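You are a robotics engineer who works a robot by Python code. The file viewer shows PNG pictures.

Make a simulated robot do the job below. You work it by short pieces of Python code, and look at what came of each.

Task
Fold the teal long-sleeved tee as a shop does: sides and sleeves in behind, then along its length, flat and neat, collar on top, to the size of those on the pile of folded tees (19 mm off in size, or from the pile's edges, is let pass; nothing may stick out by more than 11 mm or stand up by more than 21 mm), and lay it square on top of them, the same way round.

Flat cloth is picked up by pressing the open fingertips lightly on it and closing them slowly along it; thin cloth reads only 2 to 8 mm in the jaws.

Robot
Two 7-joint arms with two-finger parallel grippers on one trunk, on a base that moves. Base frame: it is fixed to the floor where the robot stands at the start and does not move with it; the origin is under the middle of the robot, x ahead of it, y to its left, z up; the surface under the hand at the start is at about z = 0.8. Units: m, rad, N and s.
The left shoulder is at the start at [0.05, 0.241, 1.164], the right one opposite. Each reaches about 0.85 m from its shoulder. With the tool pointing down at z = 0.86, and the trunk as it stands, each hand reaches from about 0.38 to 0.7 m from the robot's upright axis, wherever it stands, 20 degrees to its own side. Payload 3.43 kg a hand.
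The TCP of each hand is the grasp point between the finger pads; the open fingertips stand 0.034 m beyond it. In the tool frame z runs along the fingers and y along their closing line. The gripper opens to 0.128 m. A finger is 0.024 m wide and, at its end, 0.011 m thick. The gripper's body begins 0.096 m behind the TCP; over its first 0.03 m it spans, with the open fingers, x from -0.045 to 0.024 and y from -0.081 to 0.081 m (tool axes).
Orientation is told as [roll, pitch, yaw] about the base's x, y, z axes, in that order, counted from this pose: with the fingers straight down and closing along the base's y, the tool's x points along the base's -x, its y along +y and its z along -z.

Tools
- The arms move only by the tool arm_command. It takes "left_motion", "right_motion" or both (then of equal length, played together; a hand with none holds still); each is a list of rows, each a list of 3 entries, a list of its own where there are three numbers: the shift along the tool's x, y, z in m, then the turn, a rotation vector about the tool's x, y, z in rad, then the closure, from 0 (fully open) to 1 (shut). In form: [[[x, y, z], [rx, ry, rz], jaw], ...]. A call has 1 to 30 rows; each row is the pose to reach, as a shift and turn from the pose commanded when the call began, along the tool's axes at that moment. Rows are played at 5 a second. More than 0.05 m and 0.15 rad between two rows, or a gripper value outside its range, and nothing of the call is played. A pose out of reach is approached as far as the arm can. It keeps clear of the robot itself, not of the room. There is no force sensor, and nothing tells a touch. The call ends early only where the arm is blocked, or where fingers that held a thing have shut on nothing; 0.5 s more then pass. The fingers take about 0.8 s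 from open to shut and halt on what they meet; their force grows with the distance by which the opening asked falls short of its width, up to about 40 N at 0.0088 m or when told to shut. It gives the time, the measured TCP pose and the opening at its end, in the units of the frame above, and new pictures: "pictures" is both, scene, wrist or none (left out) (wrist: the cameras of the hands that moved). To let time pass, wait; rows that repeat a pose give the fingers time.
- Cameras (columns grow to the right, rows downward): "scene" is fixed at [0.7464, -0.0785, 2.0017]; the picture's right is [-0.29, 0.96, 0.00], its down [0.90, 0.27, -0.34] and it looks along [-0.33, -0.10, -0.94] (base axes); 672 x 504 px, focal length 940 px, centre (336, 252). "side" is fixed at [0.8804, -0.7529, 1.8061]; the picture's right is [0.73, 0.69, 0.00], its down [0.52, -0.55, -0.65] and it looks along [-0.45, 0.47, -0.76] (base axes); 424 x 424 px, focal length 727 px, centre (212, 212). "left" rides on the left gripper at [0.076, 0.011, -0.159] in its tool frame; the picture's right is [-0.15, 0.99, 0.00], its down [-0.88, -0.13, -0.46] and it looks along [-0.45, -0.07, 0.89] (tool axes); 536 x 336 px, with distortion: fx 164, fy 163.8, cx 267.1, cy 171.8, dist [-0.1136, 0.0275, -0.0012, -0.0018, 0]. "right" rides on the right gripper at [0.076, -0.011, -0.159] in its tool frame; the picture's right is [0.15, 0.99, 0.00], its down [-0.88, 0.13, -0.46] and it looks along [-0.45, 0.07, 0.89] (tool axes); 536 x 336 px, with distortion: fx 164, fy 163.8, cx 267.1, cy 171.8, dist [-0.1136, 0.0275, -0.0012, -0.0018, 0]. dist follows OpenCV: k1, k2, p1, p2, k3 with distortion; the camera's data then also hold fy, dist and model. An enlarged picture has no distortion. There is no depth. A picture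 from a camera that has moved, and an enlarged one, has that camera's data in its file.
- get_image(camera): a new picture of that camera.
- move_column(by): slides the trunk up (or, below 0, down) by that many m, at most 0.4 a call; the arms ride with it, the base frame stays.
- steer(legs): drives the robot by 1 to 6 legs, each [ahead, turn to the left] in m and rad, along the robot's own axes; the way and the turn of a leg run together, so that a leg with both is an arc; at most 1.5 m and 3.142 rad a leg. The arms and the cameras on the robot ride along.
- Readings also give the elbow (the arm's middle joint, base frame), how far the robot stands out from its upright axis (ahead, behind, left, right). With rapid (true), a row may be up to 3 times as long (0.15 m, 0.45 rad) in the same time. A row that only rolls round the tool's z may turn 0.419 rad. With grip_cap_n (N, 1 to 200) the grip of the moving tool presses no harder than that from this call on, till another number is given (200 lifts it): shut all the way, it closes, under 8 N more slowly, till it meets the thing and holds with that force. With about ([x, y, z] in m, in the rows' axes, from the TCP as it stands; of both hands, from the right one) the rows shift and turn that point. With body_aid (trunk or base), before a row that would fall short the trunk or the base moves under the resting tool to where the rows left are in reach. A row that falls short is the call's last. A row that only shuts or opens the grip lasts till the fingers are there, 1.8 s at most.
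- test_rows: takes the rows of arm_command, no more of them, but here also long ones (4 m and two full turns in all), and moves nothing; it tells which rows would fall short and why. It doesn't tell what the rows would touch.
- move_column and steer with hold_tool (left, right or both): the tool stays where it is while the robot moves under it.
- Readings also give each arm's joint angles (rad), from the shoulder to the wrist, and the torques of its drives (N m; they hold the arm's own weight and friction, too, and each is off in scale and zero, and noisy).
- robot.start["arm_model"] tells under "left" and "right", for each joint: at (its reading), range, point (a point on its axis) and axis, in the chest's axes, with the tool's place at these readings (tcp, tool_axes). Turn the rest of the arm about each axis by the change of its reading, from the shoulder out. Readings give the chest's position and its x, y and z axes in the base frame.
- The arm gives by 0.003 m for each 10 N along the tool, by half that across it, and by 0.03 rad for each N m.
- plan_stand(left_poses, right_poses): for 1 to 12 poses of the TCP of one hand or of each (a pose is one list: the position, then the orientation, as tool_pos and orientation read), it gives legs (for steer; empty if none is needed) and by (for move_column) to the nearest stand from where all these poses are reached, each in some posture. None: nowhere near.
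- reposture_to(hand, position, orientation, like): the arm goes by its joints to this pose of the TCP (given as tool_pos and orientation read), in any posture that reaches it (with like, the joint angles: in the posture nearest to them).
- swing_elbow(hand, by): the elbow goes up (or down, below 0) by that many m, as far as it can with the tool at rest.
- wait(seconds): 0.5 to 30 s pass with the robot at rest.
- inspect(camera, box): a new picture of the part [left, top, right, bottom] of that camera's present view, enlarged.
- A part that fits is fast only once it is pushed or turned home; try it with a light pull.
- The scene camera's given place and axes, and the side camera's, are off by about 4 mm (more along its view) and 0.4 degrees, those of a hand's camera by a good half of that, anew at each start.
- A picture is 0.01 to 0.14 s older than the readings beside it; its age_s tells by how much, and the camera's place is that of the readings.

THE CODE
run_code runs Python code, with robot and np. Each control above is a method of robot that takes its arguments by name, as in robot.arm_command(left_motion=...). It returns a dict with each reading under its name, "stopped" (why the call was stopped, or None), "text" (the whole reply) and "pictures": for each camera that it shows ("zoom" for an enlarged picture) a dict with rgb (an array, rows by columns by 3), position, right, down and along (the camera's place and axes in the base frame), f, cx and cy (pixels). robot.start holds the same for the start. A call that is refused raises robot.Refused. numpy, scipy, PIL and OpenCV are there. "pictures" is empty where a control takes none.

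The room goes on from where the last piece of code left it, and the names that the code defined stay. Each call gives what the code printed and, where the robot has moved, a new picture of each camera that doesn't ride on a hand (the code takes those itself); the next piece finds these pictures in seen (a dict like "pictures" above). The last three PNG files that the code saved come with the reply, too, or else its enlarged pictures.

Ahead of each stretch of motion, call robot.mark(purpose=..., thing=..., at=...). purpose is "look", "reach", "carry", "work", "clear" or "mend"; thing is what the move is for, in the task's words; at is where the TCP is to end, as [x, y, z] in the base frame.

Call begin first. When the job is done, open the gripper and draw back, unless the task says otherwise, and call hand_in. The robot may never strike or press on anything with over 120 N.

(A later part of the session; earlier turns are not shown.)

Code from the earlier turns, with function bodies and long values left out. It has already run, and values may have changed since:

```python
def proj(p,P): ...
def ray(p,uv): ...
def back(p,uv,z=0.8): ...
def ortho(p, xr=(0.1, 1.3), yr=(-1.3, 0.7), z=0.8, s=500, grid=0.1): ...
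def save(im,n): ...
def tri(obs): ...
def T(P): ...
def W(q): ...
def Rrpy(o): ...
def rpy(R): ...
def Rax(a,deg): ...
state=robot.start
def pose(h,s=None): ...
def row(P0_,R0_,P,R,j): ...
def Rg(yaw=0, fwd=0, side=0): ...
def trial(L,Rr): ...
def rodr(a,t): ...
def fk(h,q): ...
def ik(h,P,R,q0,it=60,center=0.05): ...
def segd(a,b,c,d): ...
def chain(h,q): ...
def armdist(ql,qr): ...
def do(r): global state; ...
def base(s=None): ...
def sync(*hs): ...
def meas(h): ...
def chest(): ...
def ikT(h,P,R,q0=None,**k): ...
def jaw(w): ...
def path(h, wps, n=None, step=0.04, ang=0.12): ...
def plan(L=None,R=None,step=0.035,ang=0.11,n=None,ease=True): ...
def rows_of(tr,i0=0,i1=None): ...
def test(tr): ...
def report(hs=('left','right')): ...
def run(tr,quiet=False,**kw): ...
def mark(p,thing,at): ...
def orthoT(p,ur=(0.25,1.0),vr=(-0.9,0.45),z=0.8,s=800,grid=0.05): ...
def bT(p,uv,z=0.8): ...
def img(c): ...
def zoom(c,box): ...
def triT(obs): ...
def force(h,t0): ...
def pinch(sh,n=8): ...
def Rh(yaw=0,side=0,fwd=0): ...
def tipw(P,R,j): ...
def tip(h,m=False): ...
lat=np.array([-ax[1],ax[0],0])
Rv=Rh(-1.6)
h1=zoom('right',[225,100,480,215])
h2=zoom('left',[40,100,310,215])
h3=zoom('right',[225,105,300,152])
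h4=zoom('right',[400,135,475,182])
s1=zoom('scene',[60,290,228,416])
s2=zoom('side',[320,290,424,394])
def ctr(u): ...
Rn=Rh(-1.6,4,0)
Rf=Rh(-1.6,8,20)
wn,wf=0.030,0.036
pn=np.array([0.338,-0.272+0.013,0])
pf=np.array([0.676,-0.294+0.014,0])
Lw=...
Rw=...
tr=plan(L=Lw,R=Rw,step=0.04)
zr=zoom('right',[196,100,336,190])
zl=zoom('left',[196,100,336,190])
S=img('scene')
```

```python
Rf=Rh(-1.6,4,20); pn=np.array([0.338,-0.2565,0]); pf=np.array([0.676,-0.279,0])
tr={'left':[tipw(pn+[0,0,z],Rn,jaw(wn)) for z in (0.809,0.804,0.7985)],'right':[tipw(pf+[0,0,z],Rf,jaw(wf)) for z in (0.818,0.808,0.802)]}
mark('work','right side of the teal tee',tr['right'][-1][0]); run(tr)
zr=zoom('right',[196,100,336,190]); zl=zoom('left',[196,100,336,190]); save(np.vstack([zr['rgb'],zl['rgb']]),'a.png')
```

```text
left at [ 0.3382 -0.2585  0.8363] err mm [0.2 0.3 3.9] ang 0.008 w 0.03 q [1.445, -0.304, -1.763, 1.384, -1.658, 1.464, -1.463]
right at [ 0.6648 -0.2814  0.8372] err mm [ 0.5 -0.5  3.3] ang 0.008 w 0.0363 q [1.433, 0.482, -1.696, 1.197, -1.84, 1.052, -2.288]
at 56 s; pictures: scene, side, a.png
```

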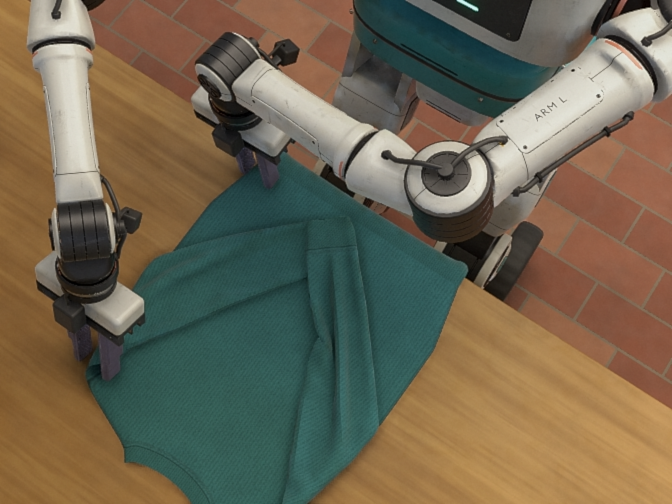

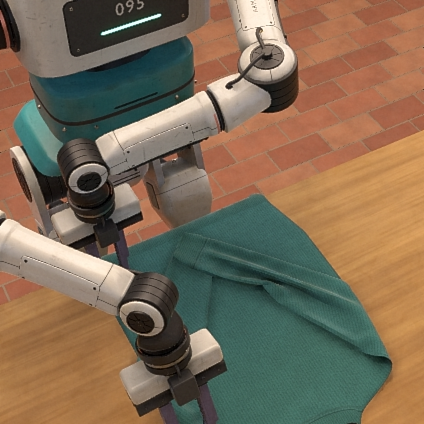

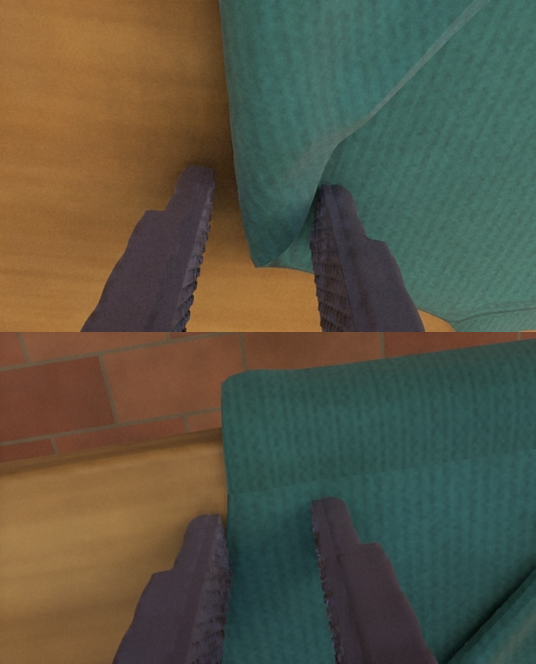

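```python
pinch({'left':lat*0.013+[0,0,0.001],'right':lat*0.015+[0,0,0.0005]},n=6)
zr=zoom('right',[196,100,336,190]); zl=zoom('left',[196,100,336,190]); save(np.vstack([zr['rgb'],zl['rgb']]),'a.png')
print(tip('left',1),tip('right',1))
```

```text
left at [ 0.3381 -0.2469  0.836 ] err mm [-0.2 -1.   2.6] ang 0.007 w 0.0047 q [1.45, -0.264, -1.765, 1.44, -1.662, 1.459, -1.452]
right at [ 0.6657 -0.2673  0.8372] err mm [ 1.  -1.4  2.8] ang 0.011 w 0.0031 q [1.435, 0.447, -1.698, 1.185, -1.848, 1.059, -2.26]
[ 0.3384 -0.2447  0.8021] [ 0.6777 -0.2654  0.8054]
at 58 s; pictures: scene, side, a.png
```

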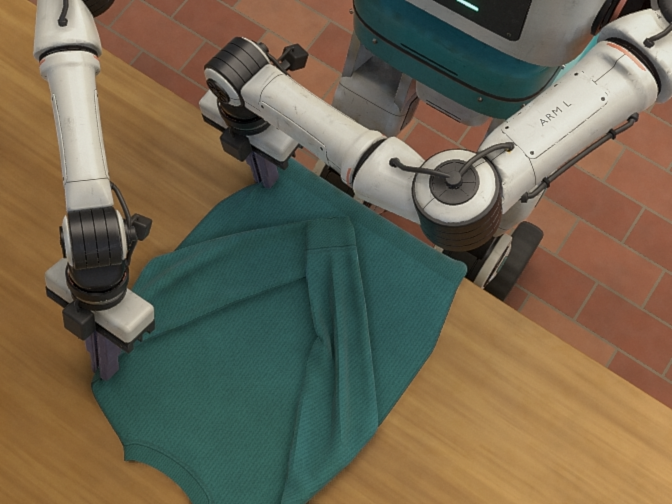

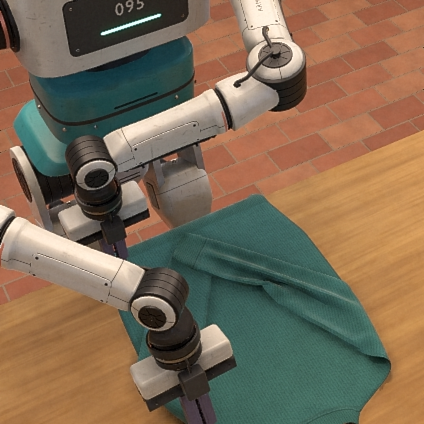

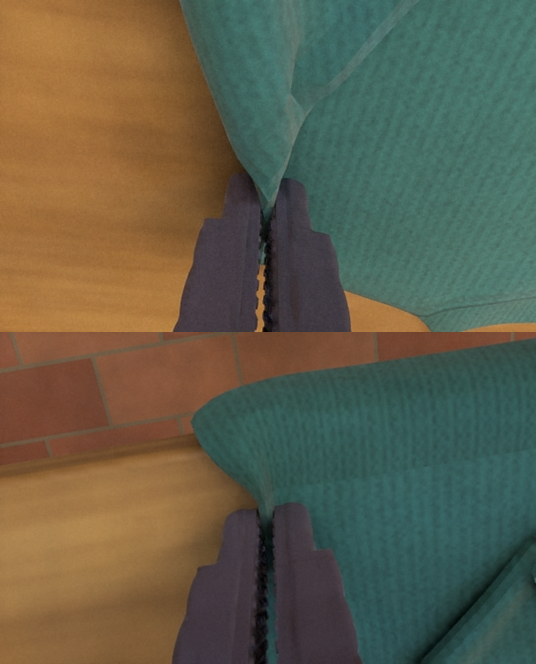

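```python
Lw=[tipw([0.336,-0.236,0.826],Rh(-1.6,3,0),1),tipw([0.334,-0.215,0.848],Rh(-1.6,-4,0),1),tipw([0.334,-0.190,0.852],Rh(-1.6,-12,0),1)]
Rw=[tipw([0.679,-0.255,0.833],Rh(-1.6,3,21),1),tipw([0.682,-0.230,0.858],Rh(-1.6,-4,22),1),tipw([0.683,-0.200,0.864],Rh(-1.6,-12,23),1)]
tr=plan(L=Lw,R=Rw,step=0.018,ang=0.07)
test(tr); mark('work','right side of the teal tee',[0.67,-0.15,0.85]); run(tr)
A=img('right');B=img('left'); save(np.vstack([A['rgb'],B['rgb']]),'a.png')
save(zoom('scene',[60,130,420,400])['rgb'],'b.png')
```

```text
test 7 every row is in reach
left at [ 0.3348 -0.1828  0.8853] err mm [0.6 0.1 0. ] ang 0.006 w 0.0043 q [1.485, 0.162, -1.653, 1.93, -1.719, 1.311, -1.389]
right at [ 0.6702 -0.1937  0.8951] err mm [ 0.3 -0.6  0.5] ang 0.009 w 0.0031 q [1.566, 0.113, -1.777, 1.028, -1.929, 1.332, -2.145]
at 60 s; pictures: scene, side, a.png, b.png
```

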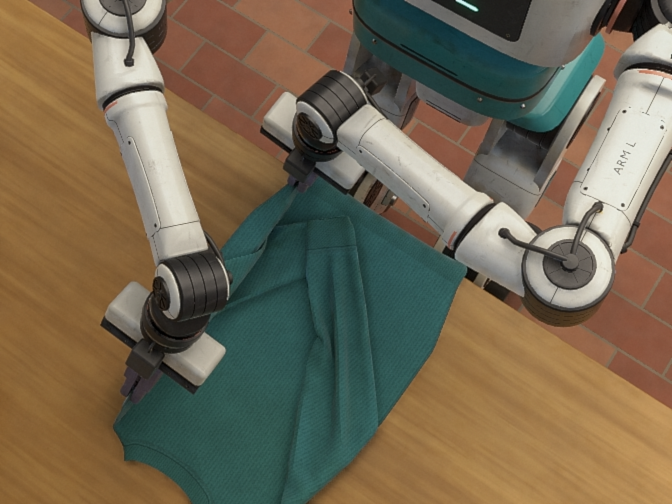

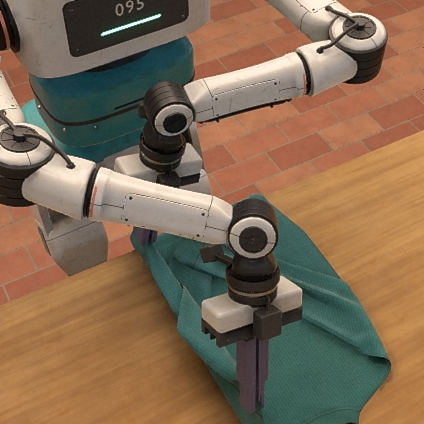

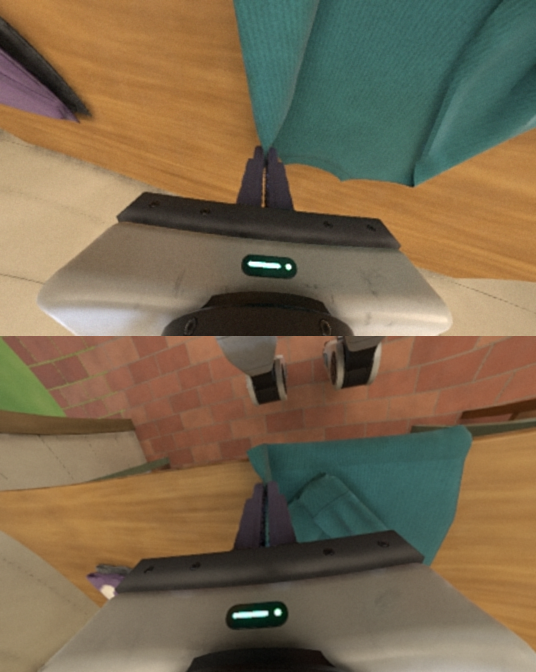

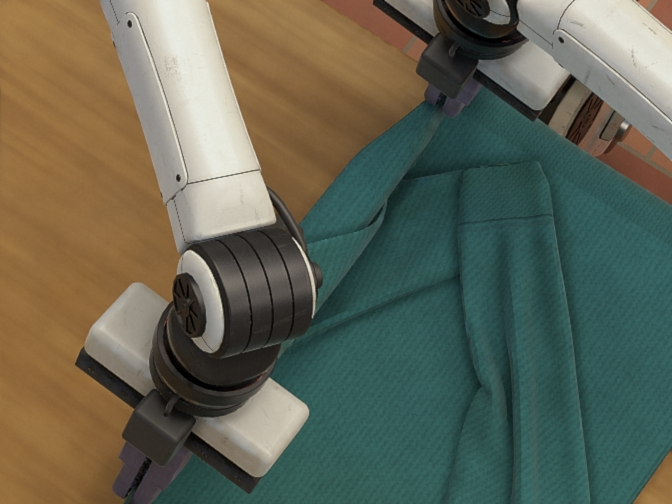

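```python
Lw=[tipw([0.334,-0.168,0.838],Rh(-1.6,-18,0),1),tipw([0.335,-0.157,0.813],Rh(-1.6,-18,0),1)]
Rw=[tipw([0.684,-0.172,0.848],Rh(-1.6,-18,24),1),tipw([0.683,-0.158,0.819],Rh(-1.6,-18,24),1)]
tr=plan(L=Lw,R=Rw,step=0.016,ang=0.07)
test(tr); run(tr)
A=img('right');B=img('left'); save(np.vstack([A['rgb'],B['rgb']]),'a.png')
sc=zoom('scene',[60,150,420,480]); save(sc['rgb'],'b.png'); sd=zoom('side',[110,210,330,424]); save(sd['rgb'],'c.png')
```

```text
test 5 every row is in reach
left at [ 0.3353 -0.1457  0.8449] err mm [-0.   0.8 -0.4] ang 0.004 w 0.0043 q [1.379, 0.365, -1.714, 2.051, -1.864, 1.159, -1.449]
right at [ 0.6699 -0.1484  0.8484] err mm [ 0.5 -0.4 -0.1] ang 0.01 w 0.0031 q [1.466, -0.131, -1.854, 0.745, -1.986, 1.314, -2.164]
at 62 s; pictures: scene, side, a.png, b.png, c.png
```

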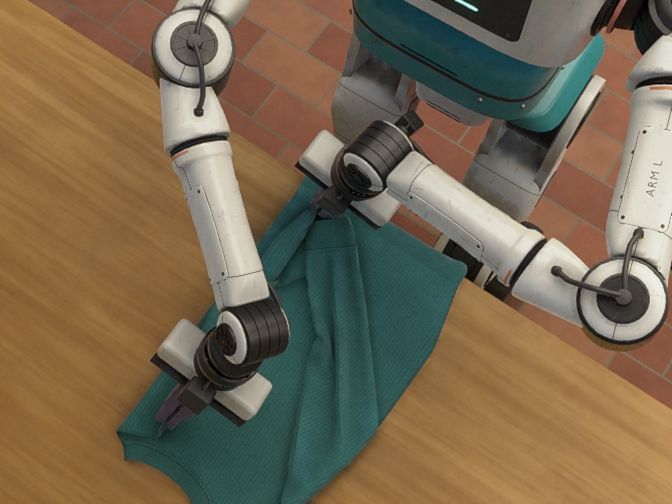

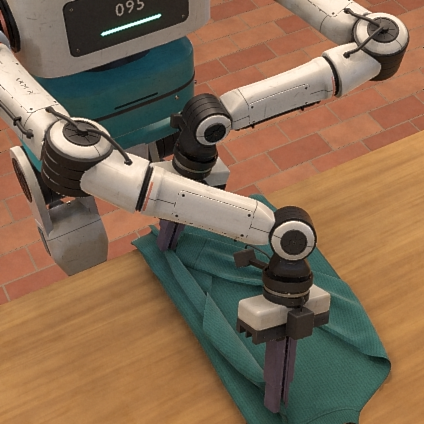

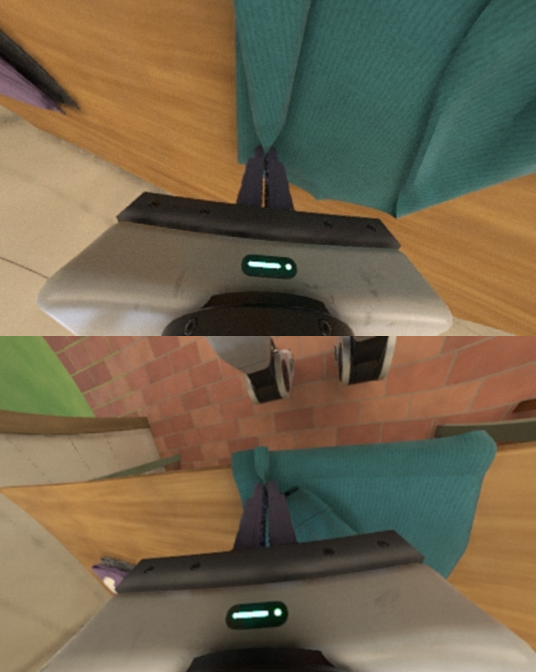

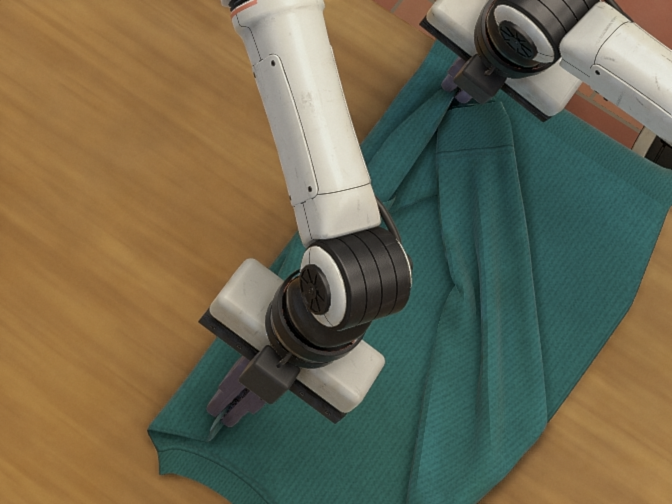

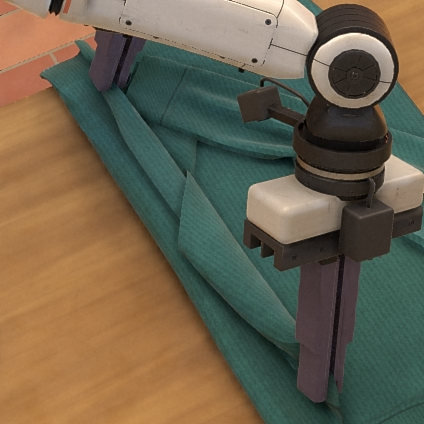

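```python
def both(ur=(0.26,0.80),vr=(-0.30,0.10),z=0.805,s=1600,cams=('scene','side')):
    ims=[]
    for c in cams:
        p=img(c) if isinstance(c,str) else c
        ims.append(orthoT(p,ur=ur,vr=vr,z=z,s=s))
    return np.hstack(ims)
save(both(cams=(img('scene'),sd)),'a.png')
zr=zoom('right',[190,0,380,170]); save(zr['rgb'],'b.png')
save(orthoT(zr,ur=(0.45,0.8),vr=(-0.3,-0.05),z=0.805,s=2400),'c.png')
```

```text
at 62 s; pictures: a.png, b.png, c.png
```

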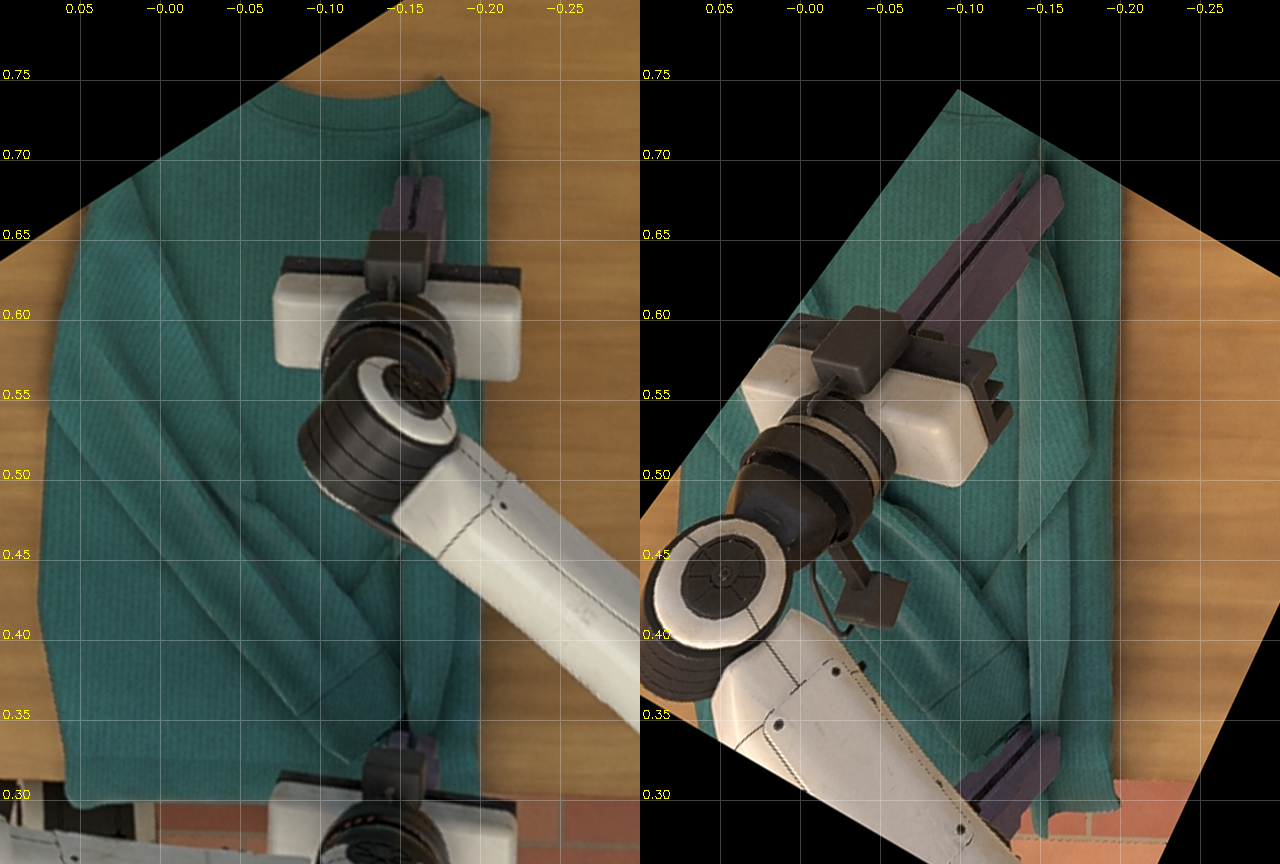

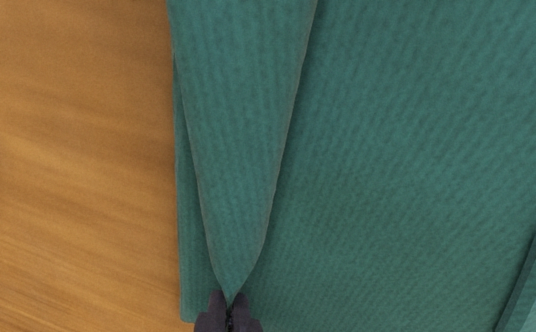

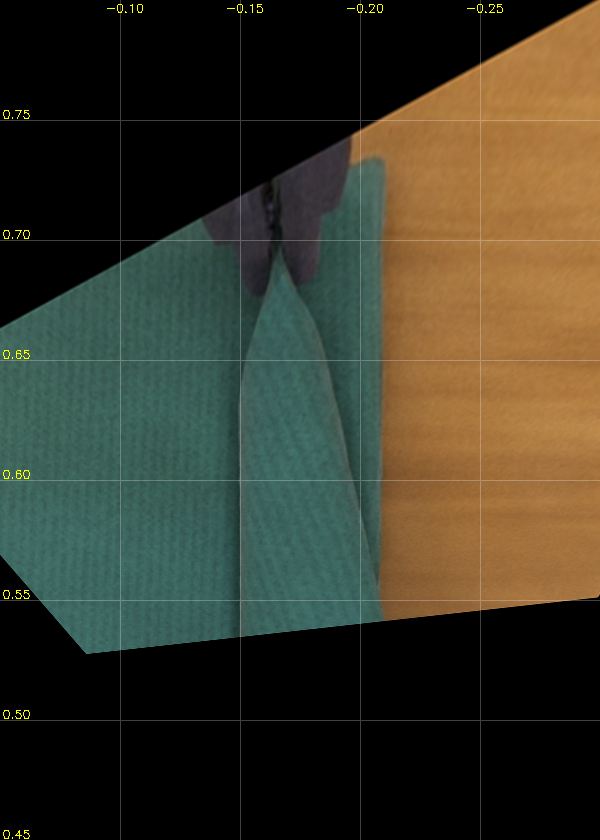

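```python
def sweep(p,d,sides,fwd,zs,ds,ws,yaw=-1.6):
    return [tipw(np.array([p[0],p[1],0])+np.array(d)*dd+[0,0,z],Rh(yaw,s,fwd),jaw(w)) for s,z,dd,w in zip(sides,zs,ds,ws)]
sd_=[-13,-7,-1,4,8,8,8,8]; dd=[0,0.004,0.012,0.022,0.033,0.044,0.052,0.056]; ws=[0.013,0.018,0.02,0.02,0.02,0.02,0.02,0.02]
tr={'left':sweep([0.335,-0.157],lat,sd_,0,[0.8135,0.8135,0.813,0.813,0.8135,0.8145,0.825,0.845],dd,ws),
    'right':sweep([0.683,-0.158],lat,sd_,24,[0.819,0.819,0.8185,0.8185,0.8185,0.819,0.83,0.85],dd,ws)}
test(tr); mark('clear','right side of the teal tee',tr['right'][-1][0]); run(tr)
sd=zoom('side',[110,210,330,424]); save(sd['rgb'],'c.png'); save(both(cams=(img('scene'),sd)),'a.png')
A=img('right');B=img('left'); save(np.vstack([A['rgb'],B['rgb']]),'b.png')
```

```text
test 8 every row is in reach
left at [ 0.3366 -0.1051  0.8788] err mm [0.2 0.6 0.1] ang 0.003 w 0.0203 q [1.557, 0.143, -1.728, 1.923, -1.614, 1.562, -1.386]
right at [ 0.6716 -0.1062  0.8812] err mm [ 1.  -0.2  0.4] ang 0.007 w 0.0207 q [1.485, 0.094, -1.672, 1.016, -1.888, 1.093, -2.063]
at 64 s; pictures: scene, side, c.png, a.png, b.png
```

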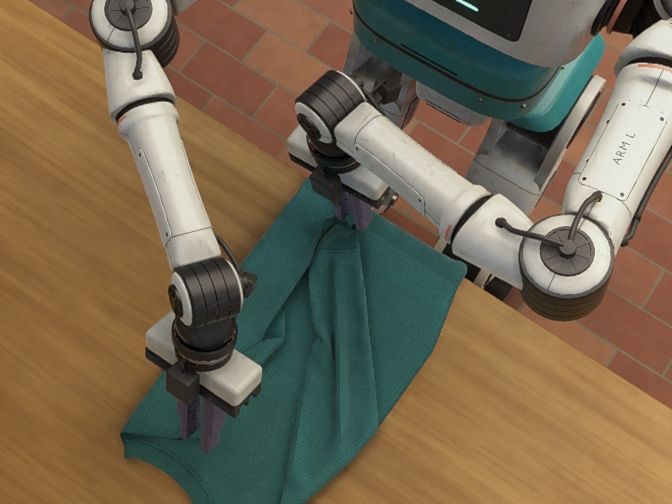

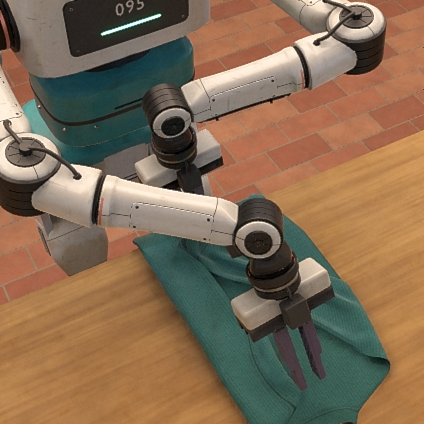

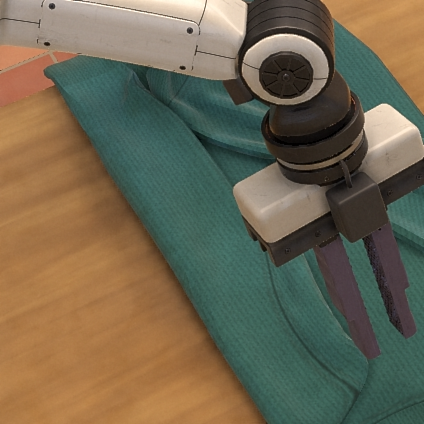

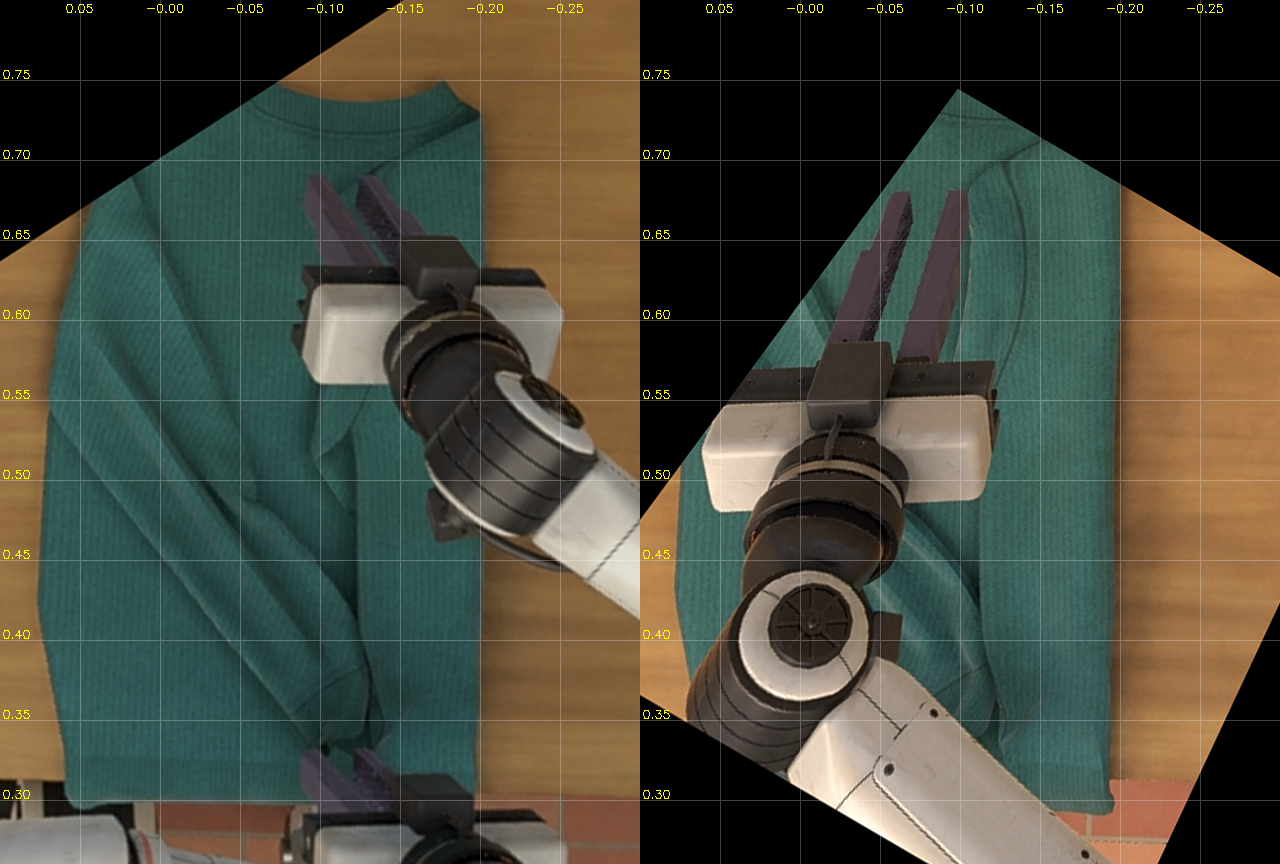

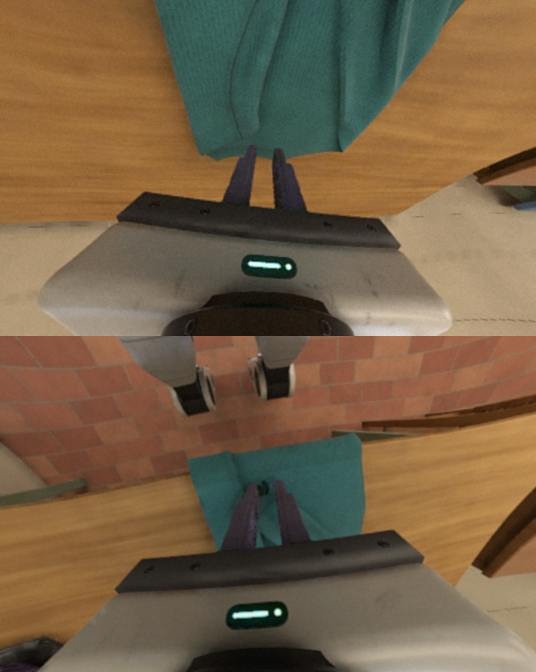

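```python
sc=zoom('scene',[270,170,410,300]); save(sc['rgb'],'a.png')
zl=zoom('left',[185,105,345,215]); save(zl['rgb'],'b.png')
zr=zoom('right',[150,0,400,165]); save(zr['rgb'],'c.png')
```

```text
at 64 s; pictures: a.png, b.png, c.png
```

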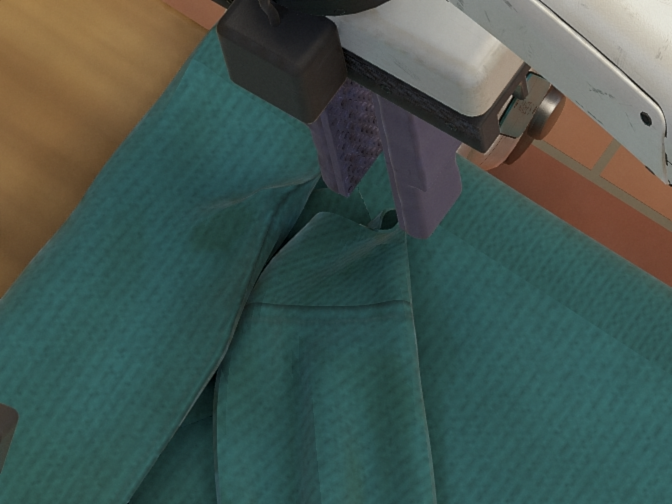

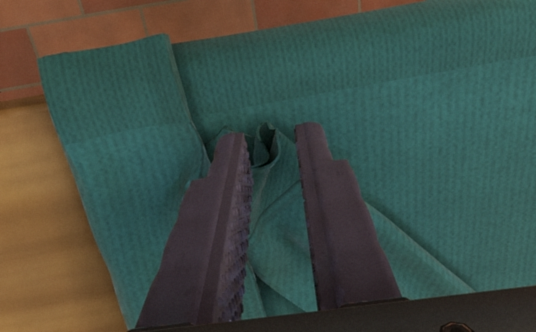

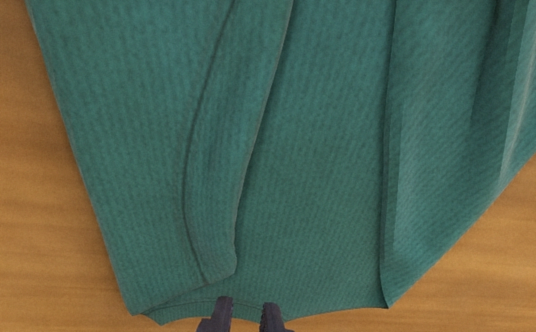

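```python
print(triT([(sc,(322,212)),(zl,(222,128))]),triT([(sc,(388,212)),(zl,(265,123))]))
RfL=Rh(-1.6,-4,20); pfL=np.array([0.682,0.045-0.014,0])
Lw=[([0.35,-0.05,0.91],Rh(-1.6,4,0),jaw(0.024)),([0.44,0.05,0.93],Rh(-1.6,0,5),jaw(0.03)),([0.58,0.06,0.92],Rh(-1.6,-3,15),jaw(wf)),tipw(pfL+[0,0,0.845],RfL,jaw(wf))]
Rw=[([0.66,-0.15,0.91],Rh(-1.6,6,22),jaw(0.02)),([0.57,-0.24,0.93],Rh(-1.6,4,14),0.9),([0.45,-0.24,0.93],Rh(-1.6,2,5),1),([0.385,-0.19,0.92],Rh(-1.6,0,0),1)]
tr=plan(L=Lw,R=Rw,step=0.04)
print(min(armdist(ikT('left',a[0],a[1])[0],ikT('right',b[0],b[1])[0]) for a,b in zip(tr['left'],tr['right'])))
r=robot.test_rows(**rows_of(tr)); print(r['text'])
if 'every row' in r['text']:
    mark('reach','left side of the teal tee',Lw[-1][0]); run(tr)
    sc=zoom('scene',[270,170,410,300]); save(sc['rgb'],'a.png')
    zr=zoom('right',[270,100,430,215]); zl=zoom('left',[196,100,336,190]); save(np.vstack([zr['rgb'],zl['rgb']]),'b.png')
    save(both(),'c.png')
```

```text
(array([ 0.3367, -0.1239,  0.7917]), np.float64(0.0033)) (array([ 0.3317, -0.1009,  0.8142]), np.float64(0.0021))
0.1885480430429251
every row is in reach
left at [0.671  0.0342 0.8768] err mm [ 0.5  0.6 -0.1] ang 0.006 w 0.0363 q [1.489, 0.415, -1.648, 1.161, -1.791, 1.14, -2.358]
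right at [ 0.3857 -0.1907  0.9191] err mm [ 0.7 -0.7 -0.9] ang 0.004 w 0.0 q [1.602, 0.525, -1.632, 2.042, -1.571, 1.52, -1.597]
at 67 s; pictures: scene, side, a.png, b.png, c.png
```

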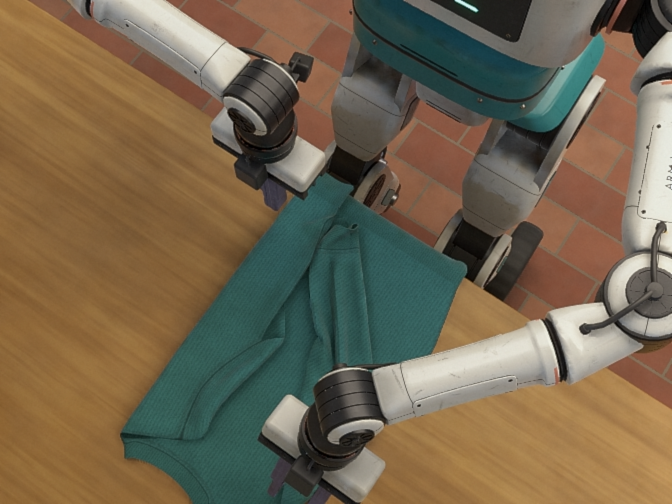

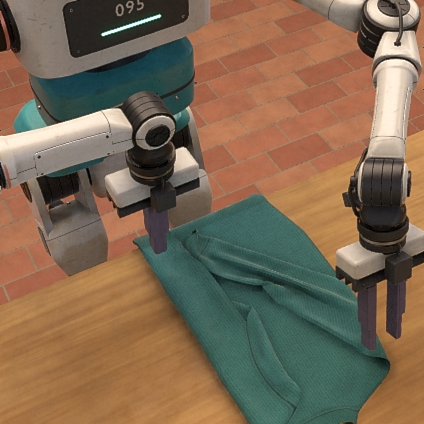

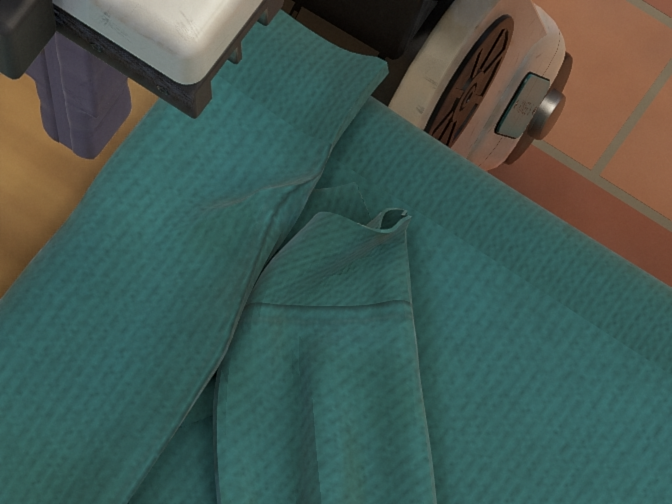

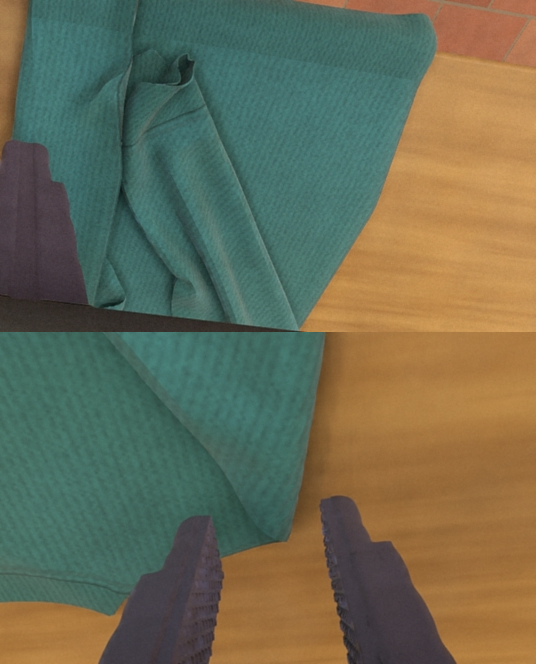

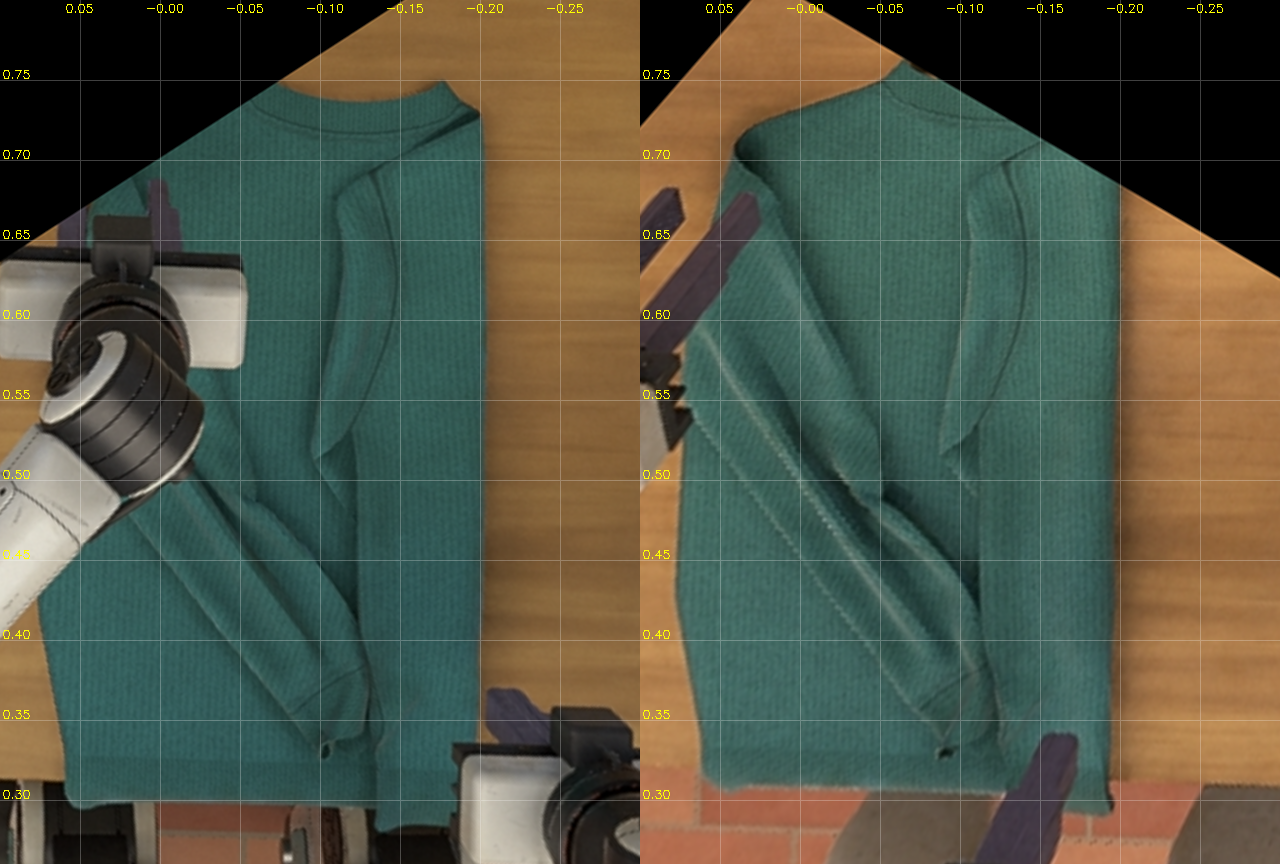

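```python
print(bT(zl,[[322,50],[310,130],[297,180]],0.81), bT(zr,[[415,95],[405,125]],0.802))
RnL=Rh(-1.6,-4,0); pnL=np.array([0.333,0.0475,0]); pfL=np.array([0.682,0.030,0])
Rw=[([0.355,-0.09,0.915],Rh(-1.6,-2,0),jaw(0.02)),tipw(pnL+[0.002,-0.035,0.855],RnL,jaw(wn)),tipw(pnL+[0,0,0.812],RnL,jaw(wn))]
Lw=[tipw(pfL+[0,0,0.84],RfL,jaw(wf)),tipw(pfL+[0,0,0.835],RfL,jaw(wf)),tipw(pfL+[0,0,0.83],RfL,jaw(wf))]
tr=plan(L=Lw,R=Rw,step=0.04)
print(min(armdist(ikT('left',a[0],a[1])[0],ikT('right',b[0],b[1])[0]) for a,b in zip(tr['left'],tr['right'])))
def go(tr,**k):
    N=len(next(iter(tr.values()))); kk=int(np.ceil(N/30)); t2={h:tr[h][::-1][::kk][::-1] for h in tr}
    r=robot.test_rows(**rows_of(t2))
    if 'every row' not in r['text']: raise RuntimeError(r['text'])
    return run(tr,**k)
mark('reach','left side of the teal tee',Rw[-1][0]); go(tr)
zr=zoom('right',[196,100,336,190]); zl=zoom('left',[196,100,336,190]); save(np.vstack([zr['rgb'],zl['rgb']]),'a.png')
print(bT(zl,[[322,50]],0.81))
```

```text
[[0.6439 0.056  0.81  ]
 [0.6755 0.048  0.81  ]
 [0.699  0.0397 0.81  ]] [[0.3382 0.0532 0.802 ]
 [0.3576 0.0572 0.802 ]]
0.1540812422377258
Traceback (most recent call last):
  File "code41", line 13, in <module>
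    mark('reach','left side of the teal tee',Rw[-1][0]); go(tr)
                                                         ~~^^^^
  File "code41", line 11, in go
    if 'every row' not in r['text']: raise RuntimeError(r['text'])
                                     ^^^^^^^^^^^^^^^^^^^^^^^^^^^^^
RuntimeError: right hand would fall short: row 8 (row 8: the arm would meet the robot's body; short by 0.013 m and 0.0 rad; no clear posture reaches the last pose from here; it does with the tool turned by [0.227, 0.122, -0.017] rad about the base axes; with body_aid the robot looks for a place from which the rows are in reach)
at 67 s; pictures: scene, side
```

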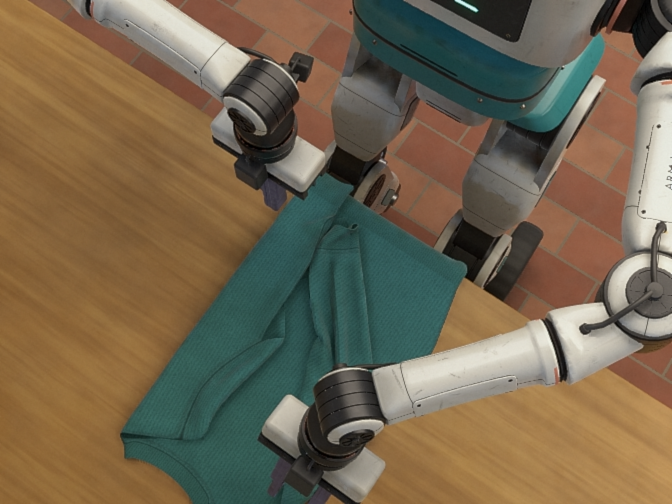

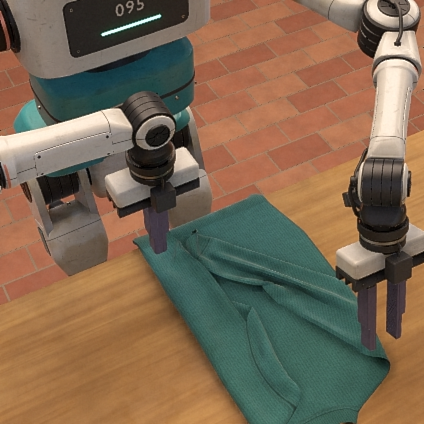

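```python
for side,fwd,uu,vv in [(0,0,0.333,0.0455),(-2,0,0.338,0.0455),(0,-5,0.333,0.0455),(0,5,0.333,0.0455),(-4,5,0.333,0.0455),(-4,0,0.338,0.044),(2,0,0.335,0.0455)]:
    Rn_=Rh(-1.6,side,fwd); p_=np.array([uu,vv,0])
    Rw=[([0.355,-0.09,0.915],Rh(-1.6,0,0),jaw(0.02)),tipw(p_+[0.002,-0.035,0.855],Rn_,jaw(wn)),tipw(p_+[0,0,0.80],Rn_,jaw(wn))]
    Lw2=Lw[:2]+[tipw(pfL+[0,0,0.804],RfL,jaw(wf))]
    tr=plan(L=Lw2,R=Rw,step=0.04)
    print(side,fwd,uu,vv,robot.test_rows(**rows_of(tr))['text'][:120],'|',robot.test_rows(right_motion=rows_of(tr)['right_motion'])['text'][:60])
print(state['left_elbow'],state['left_joint angles'])
```

```text
0 0 0.333 0.0455 every row is in reach | every row is in reach
-2 0 0.338 0.0455 every row is in reach | every row is in reach
0 -5 0.333 0.0455 every row is in reach | every row is in reach
0 5 0.333 0.0455 every row is in reach | every row is in reach
-4 5 0.333 0.0455 right hand would fall short: row 7, 8 (row 7: the arm would meet the robot's body; short by 0.004 m and 0.0 rad; no clea | right hand would fall short: row 7, 8 (row 7: the arm would 
-4 0 0.338 0.044 right hand would fall short: row 8 (row 8: the arm would meet the robot's body; short by 0.008 m and 0.0 rad; the last p | right hand would fall short: row 8 (row 8: the arm would mee
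2 0 0.335 0.0455 every row is in reach | every row is in reach
[0.412, 0.13, 1.138] [1.489, 0.415, -1.648, 1.161, -1.791, 1.14, -2.358]
at 67 s; pictures: scene, side
```

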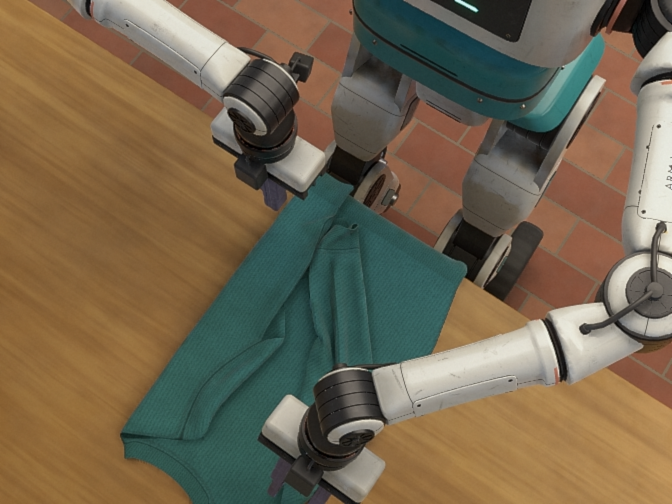

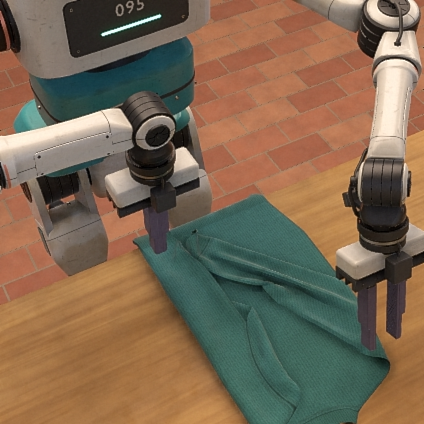

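```python
RnL=Rh(-1.6,-1,-2); pnL=np.array([0.335,0.044,0])
Rw=[([0.355,-0.09,0.915],Rh(-1.6,0,0),jaw(0.02)),tipw(pnL+[0.002,-0.035,0.855],RnL,jaw(wn)),tipw(pnL+[0,0,0.812],RnL,jaw(wn))]
tr=plan(L=Lw,R=Rw,step=0.04)
mark('reach','left side of the teal tee',Rw[-1][0]); go(tr)
zr=zoom('right',[196,100,336,190]); zl=zoom('left',[196,100,336,190]); save(np.vstack([zr['rgb'],zl['rgb']]),'a.png')
```

```text
left at [0.6703 0.033  0.8622] err mm [-0.2  0.5  0.3] ang 0.004 w 0.0363 q [1.473, 0.41, -1.655, 1.157, -1.801, 1.124, -2.353]
right at [0.3368 0.0442 0.8447] err mm [ 0.6 -0.3 -1.3] ang 0.004 w 0.03 q [1.471, -0.267, -1.733, 1.415, -1.611, 1.433, -1.421]
at 69 s; pictures: scene, side, a.png
```

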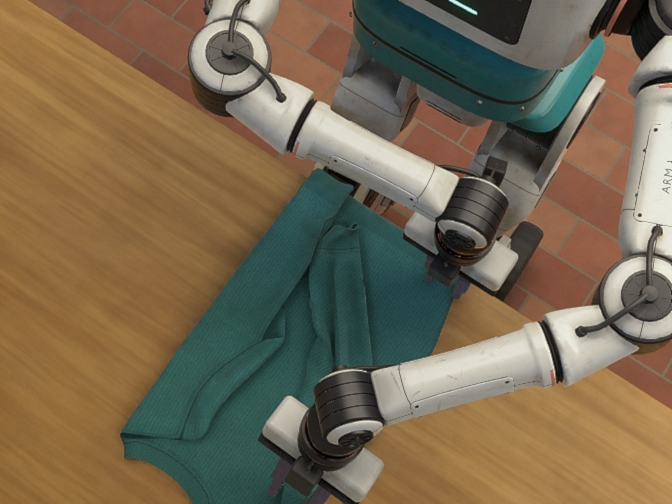

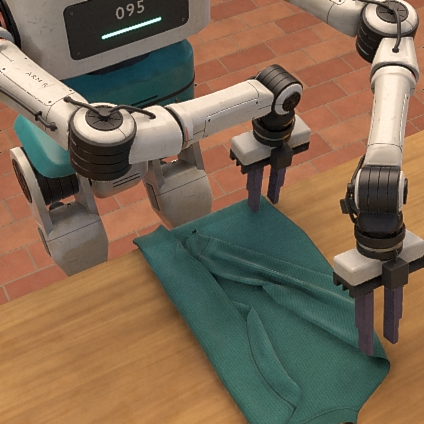

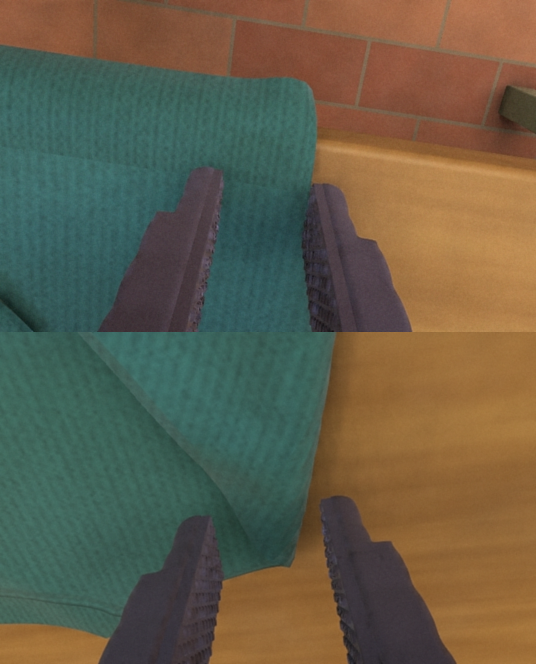

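```python
pfL=np.array([0.682,0.031,0])
tr={'right':[tipw(pnL+[0,0,z],RnL,jaw(wn)) for z in (0.809,0.804,0.800)],'left':[tipw(pfL+[0,0,z],RfL,jaw(wf)) for z in (0.818,0.808,0.8025)]}
mark('work','left side of the teal tee',tr['left'][-1][0]); go(tr)
zr0=zoom('right',[196,100,336,190]); zl0=zoom('left',[196,100,336,190])
pinch({'right':-lat*0.013,'left':-lat*0.015},n=6)
zr=zoom('right',[196,100,336,190]); zl=zoom('left',[196,100,336,190]); save(np.hstack([np.vstack([zr0['rgb'],zl0['rgb']]),np.vstack([zr['rgb'],zl['rgb']])]),'a.png')
print(tip('left',1),tip('right',1))
```

```text
right at [0.3369 0.0439 0.8358] err mm [ 0.7 -0.6  1.8] ang 0.008 w 0.03 q [1.457, -0.269, -1.751, 1.408, -1.625, 1.415, -1.422]
left at [0.6709 0.0335 0.8377] err mm [ 0.5 -0.   3.3] ang 0.006 w 0.0363 q [1.431, 0.398, -1.667, 1.124, -1.822, 1.077, -2.358]
right at [0.3363 0.0332 0.836 ] err mm [0.5 1.6 2. ] ang 0.007 w 0.0035 q [1.463, -0.232, -1.752, 1.457, -1.627, 1.414, -1.412]
left at [0.6703 0.0197 0.8386] err mm [0.2 1.2 4.2] ang 0.009 w 0.0039 q [1.433, 0.37, -1.669, 1.122, -1.836, 1.08, -2.321]
[0.6821 0.0172 0.8068] [0.3353 0.0327 0.802 ]
at 71 s; pictures: scene, side, a.png
```

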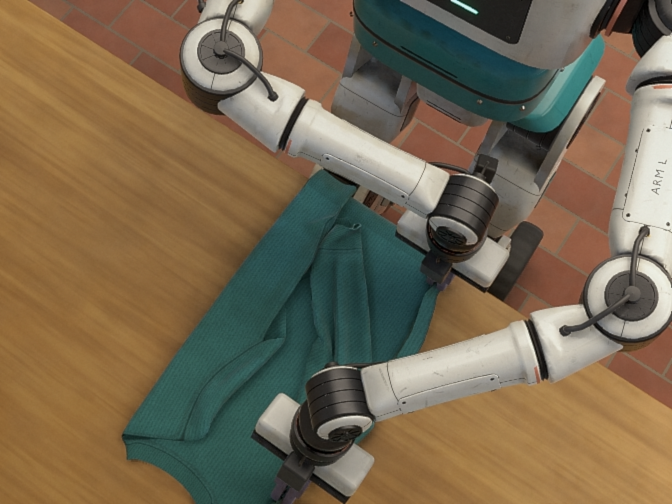

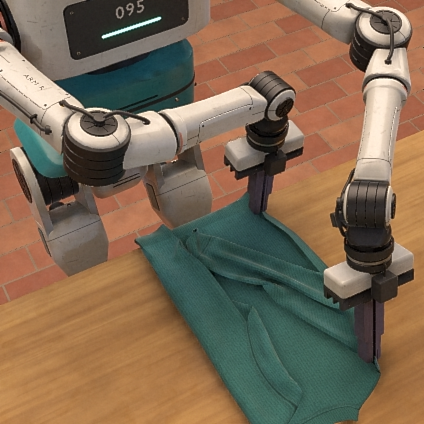

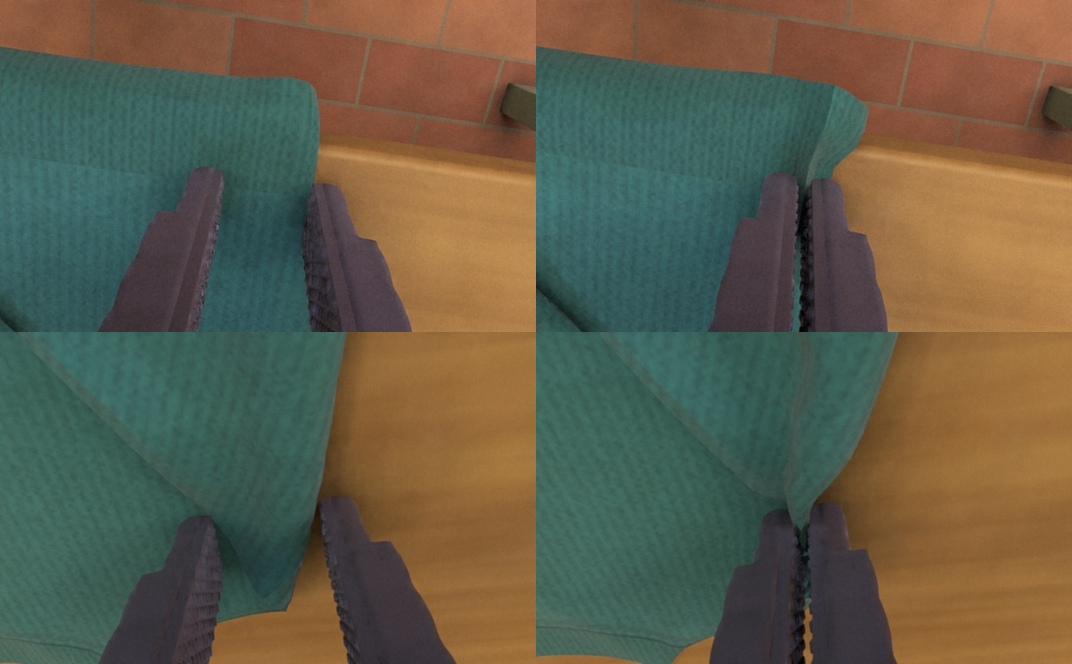

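```python
Rw=[tipw([0.333,0.024,0.825],Rh(-1.6,0,-1),1),tipw([0.331,0.004,0.845],Rh(-1.6,5,0),1),tipw([0.331,-0.020,0.849],Rh(-1.6,12,0),1),tipw([0.331,-0.041,0.836],Rh(-1.6,17,0),1),tipw([0.332,-0.051,0.814],Rh(-1.6,17,0),1)]
Lw=[tipw([0.684,0.010,0.828],Rh(-1.6,-1,20),1),tipw([0.687,-0.004,0.846],Rh(-1.6,5,21),1),tipw([0.688,-0.020,0.849],Rh(-1.6,12,22),1),tipw([0.688,-0.034,0.837],Rh(-1.6,17,23),1),tipw([0.687,-0.040,0.820],Rh(-1.6,17,23),1)]
tr=plan(L=Lw,R=Rw,step=0.016,ang=0.07)
mark('work','left side of the teal tee',Lw[-1][0]); go(tr)
A=img('right');B=img('left'); save(np.vstack([A['rgb'],B['rgb']]),'b.png')
save(both(),'a.png'); save(both(cams=(A,B),z=0.805),'c.png')
```

```text
left at [ 0.6733 -0.0484  0.8497] err mm [-0.1  0.4 -0.2] ang 0.006 w 0.0039 q [1.487, -0.031, -1.826, 0.853, -1.981, 1.297, -2.217]
right at [ 0.3328 -0.0608  0.8459] err mm [ 1.   0.1 -0.6] ang 0.007 w 0.0035 q [1.429, 0.304, -1.737, 2.042, -1.857, 1.166, -1.33]
at 74 s; pictures: scene, side, b.png, a.png, c.png
```

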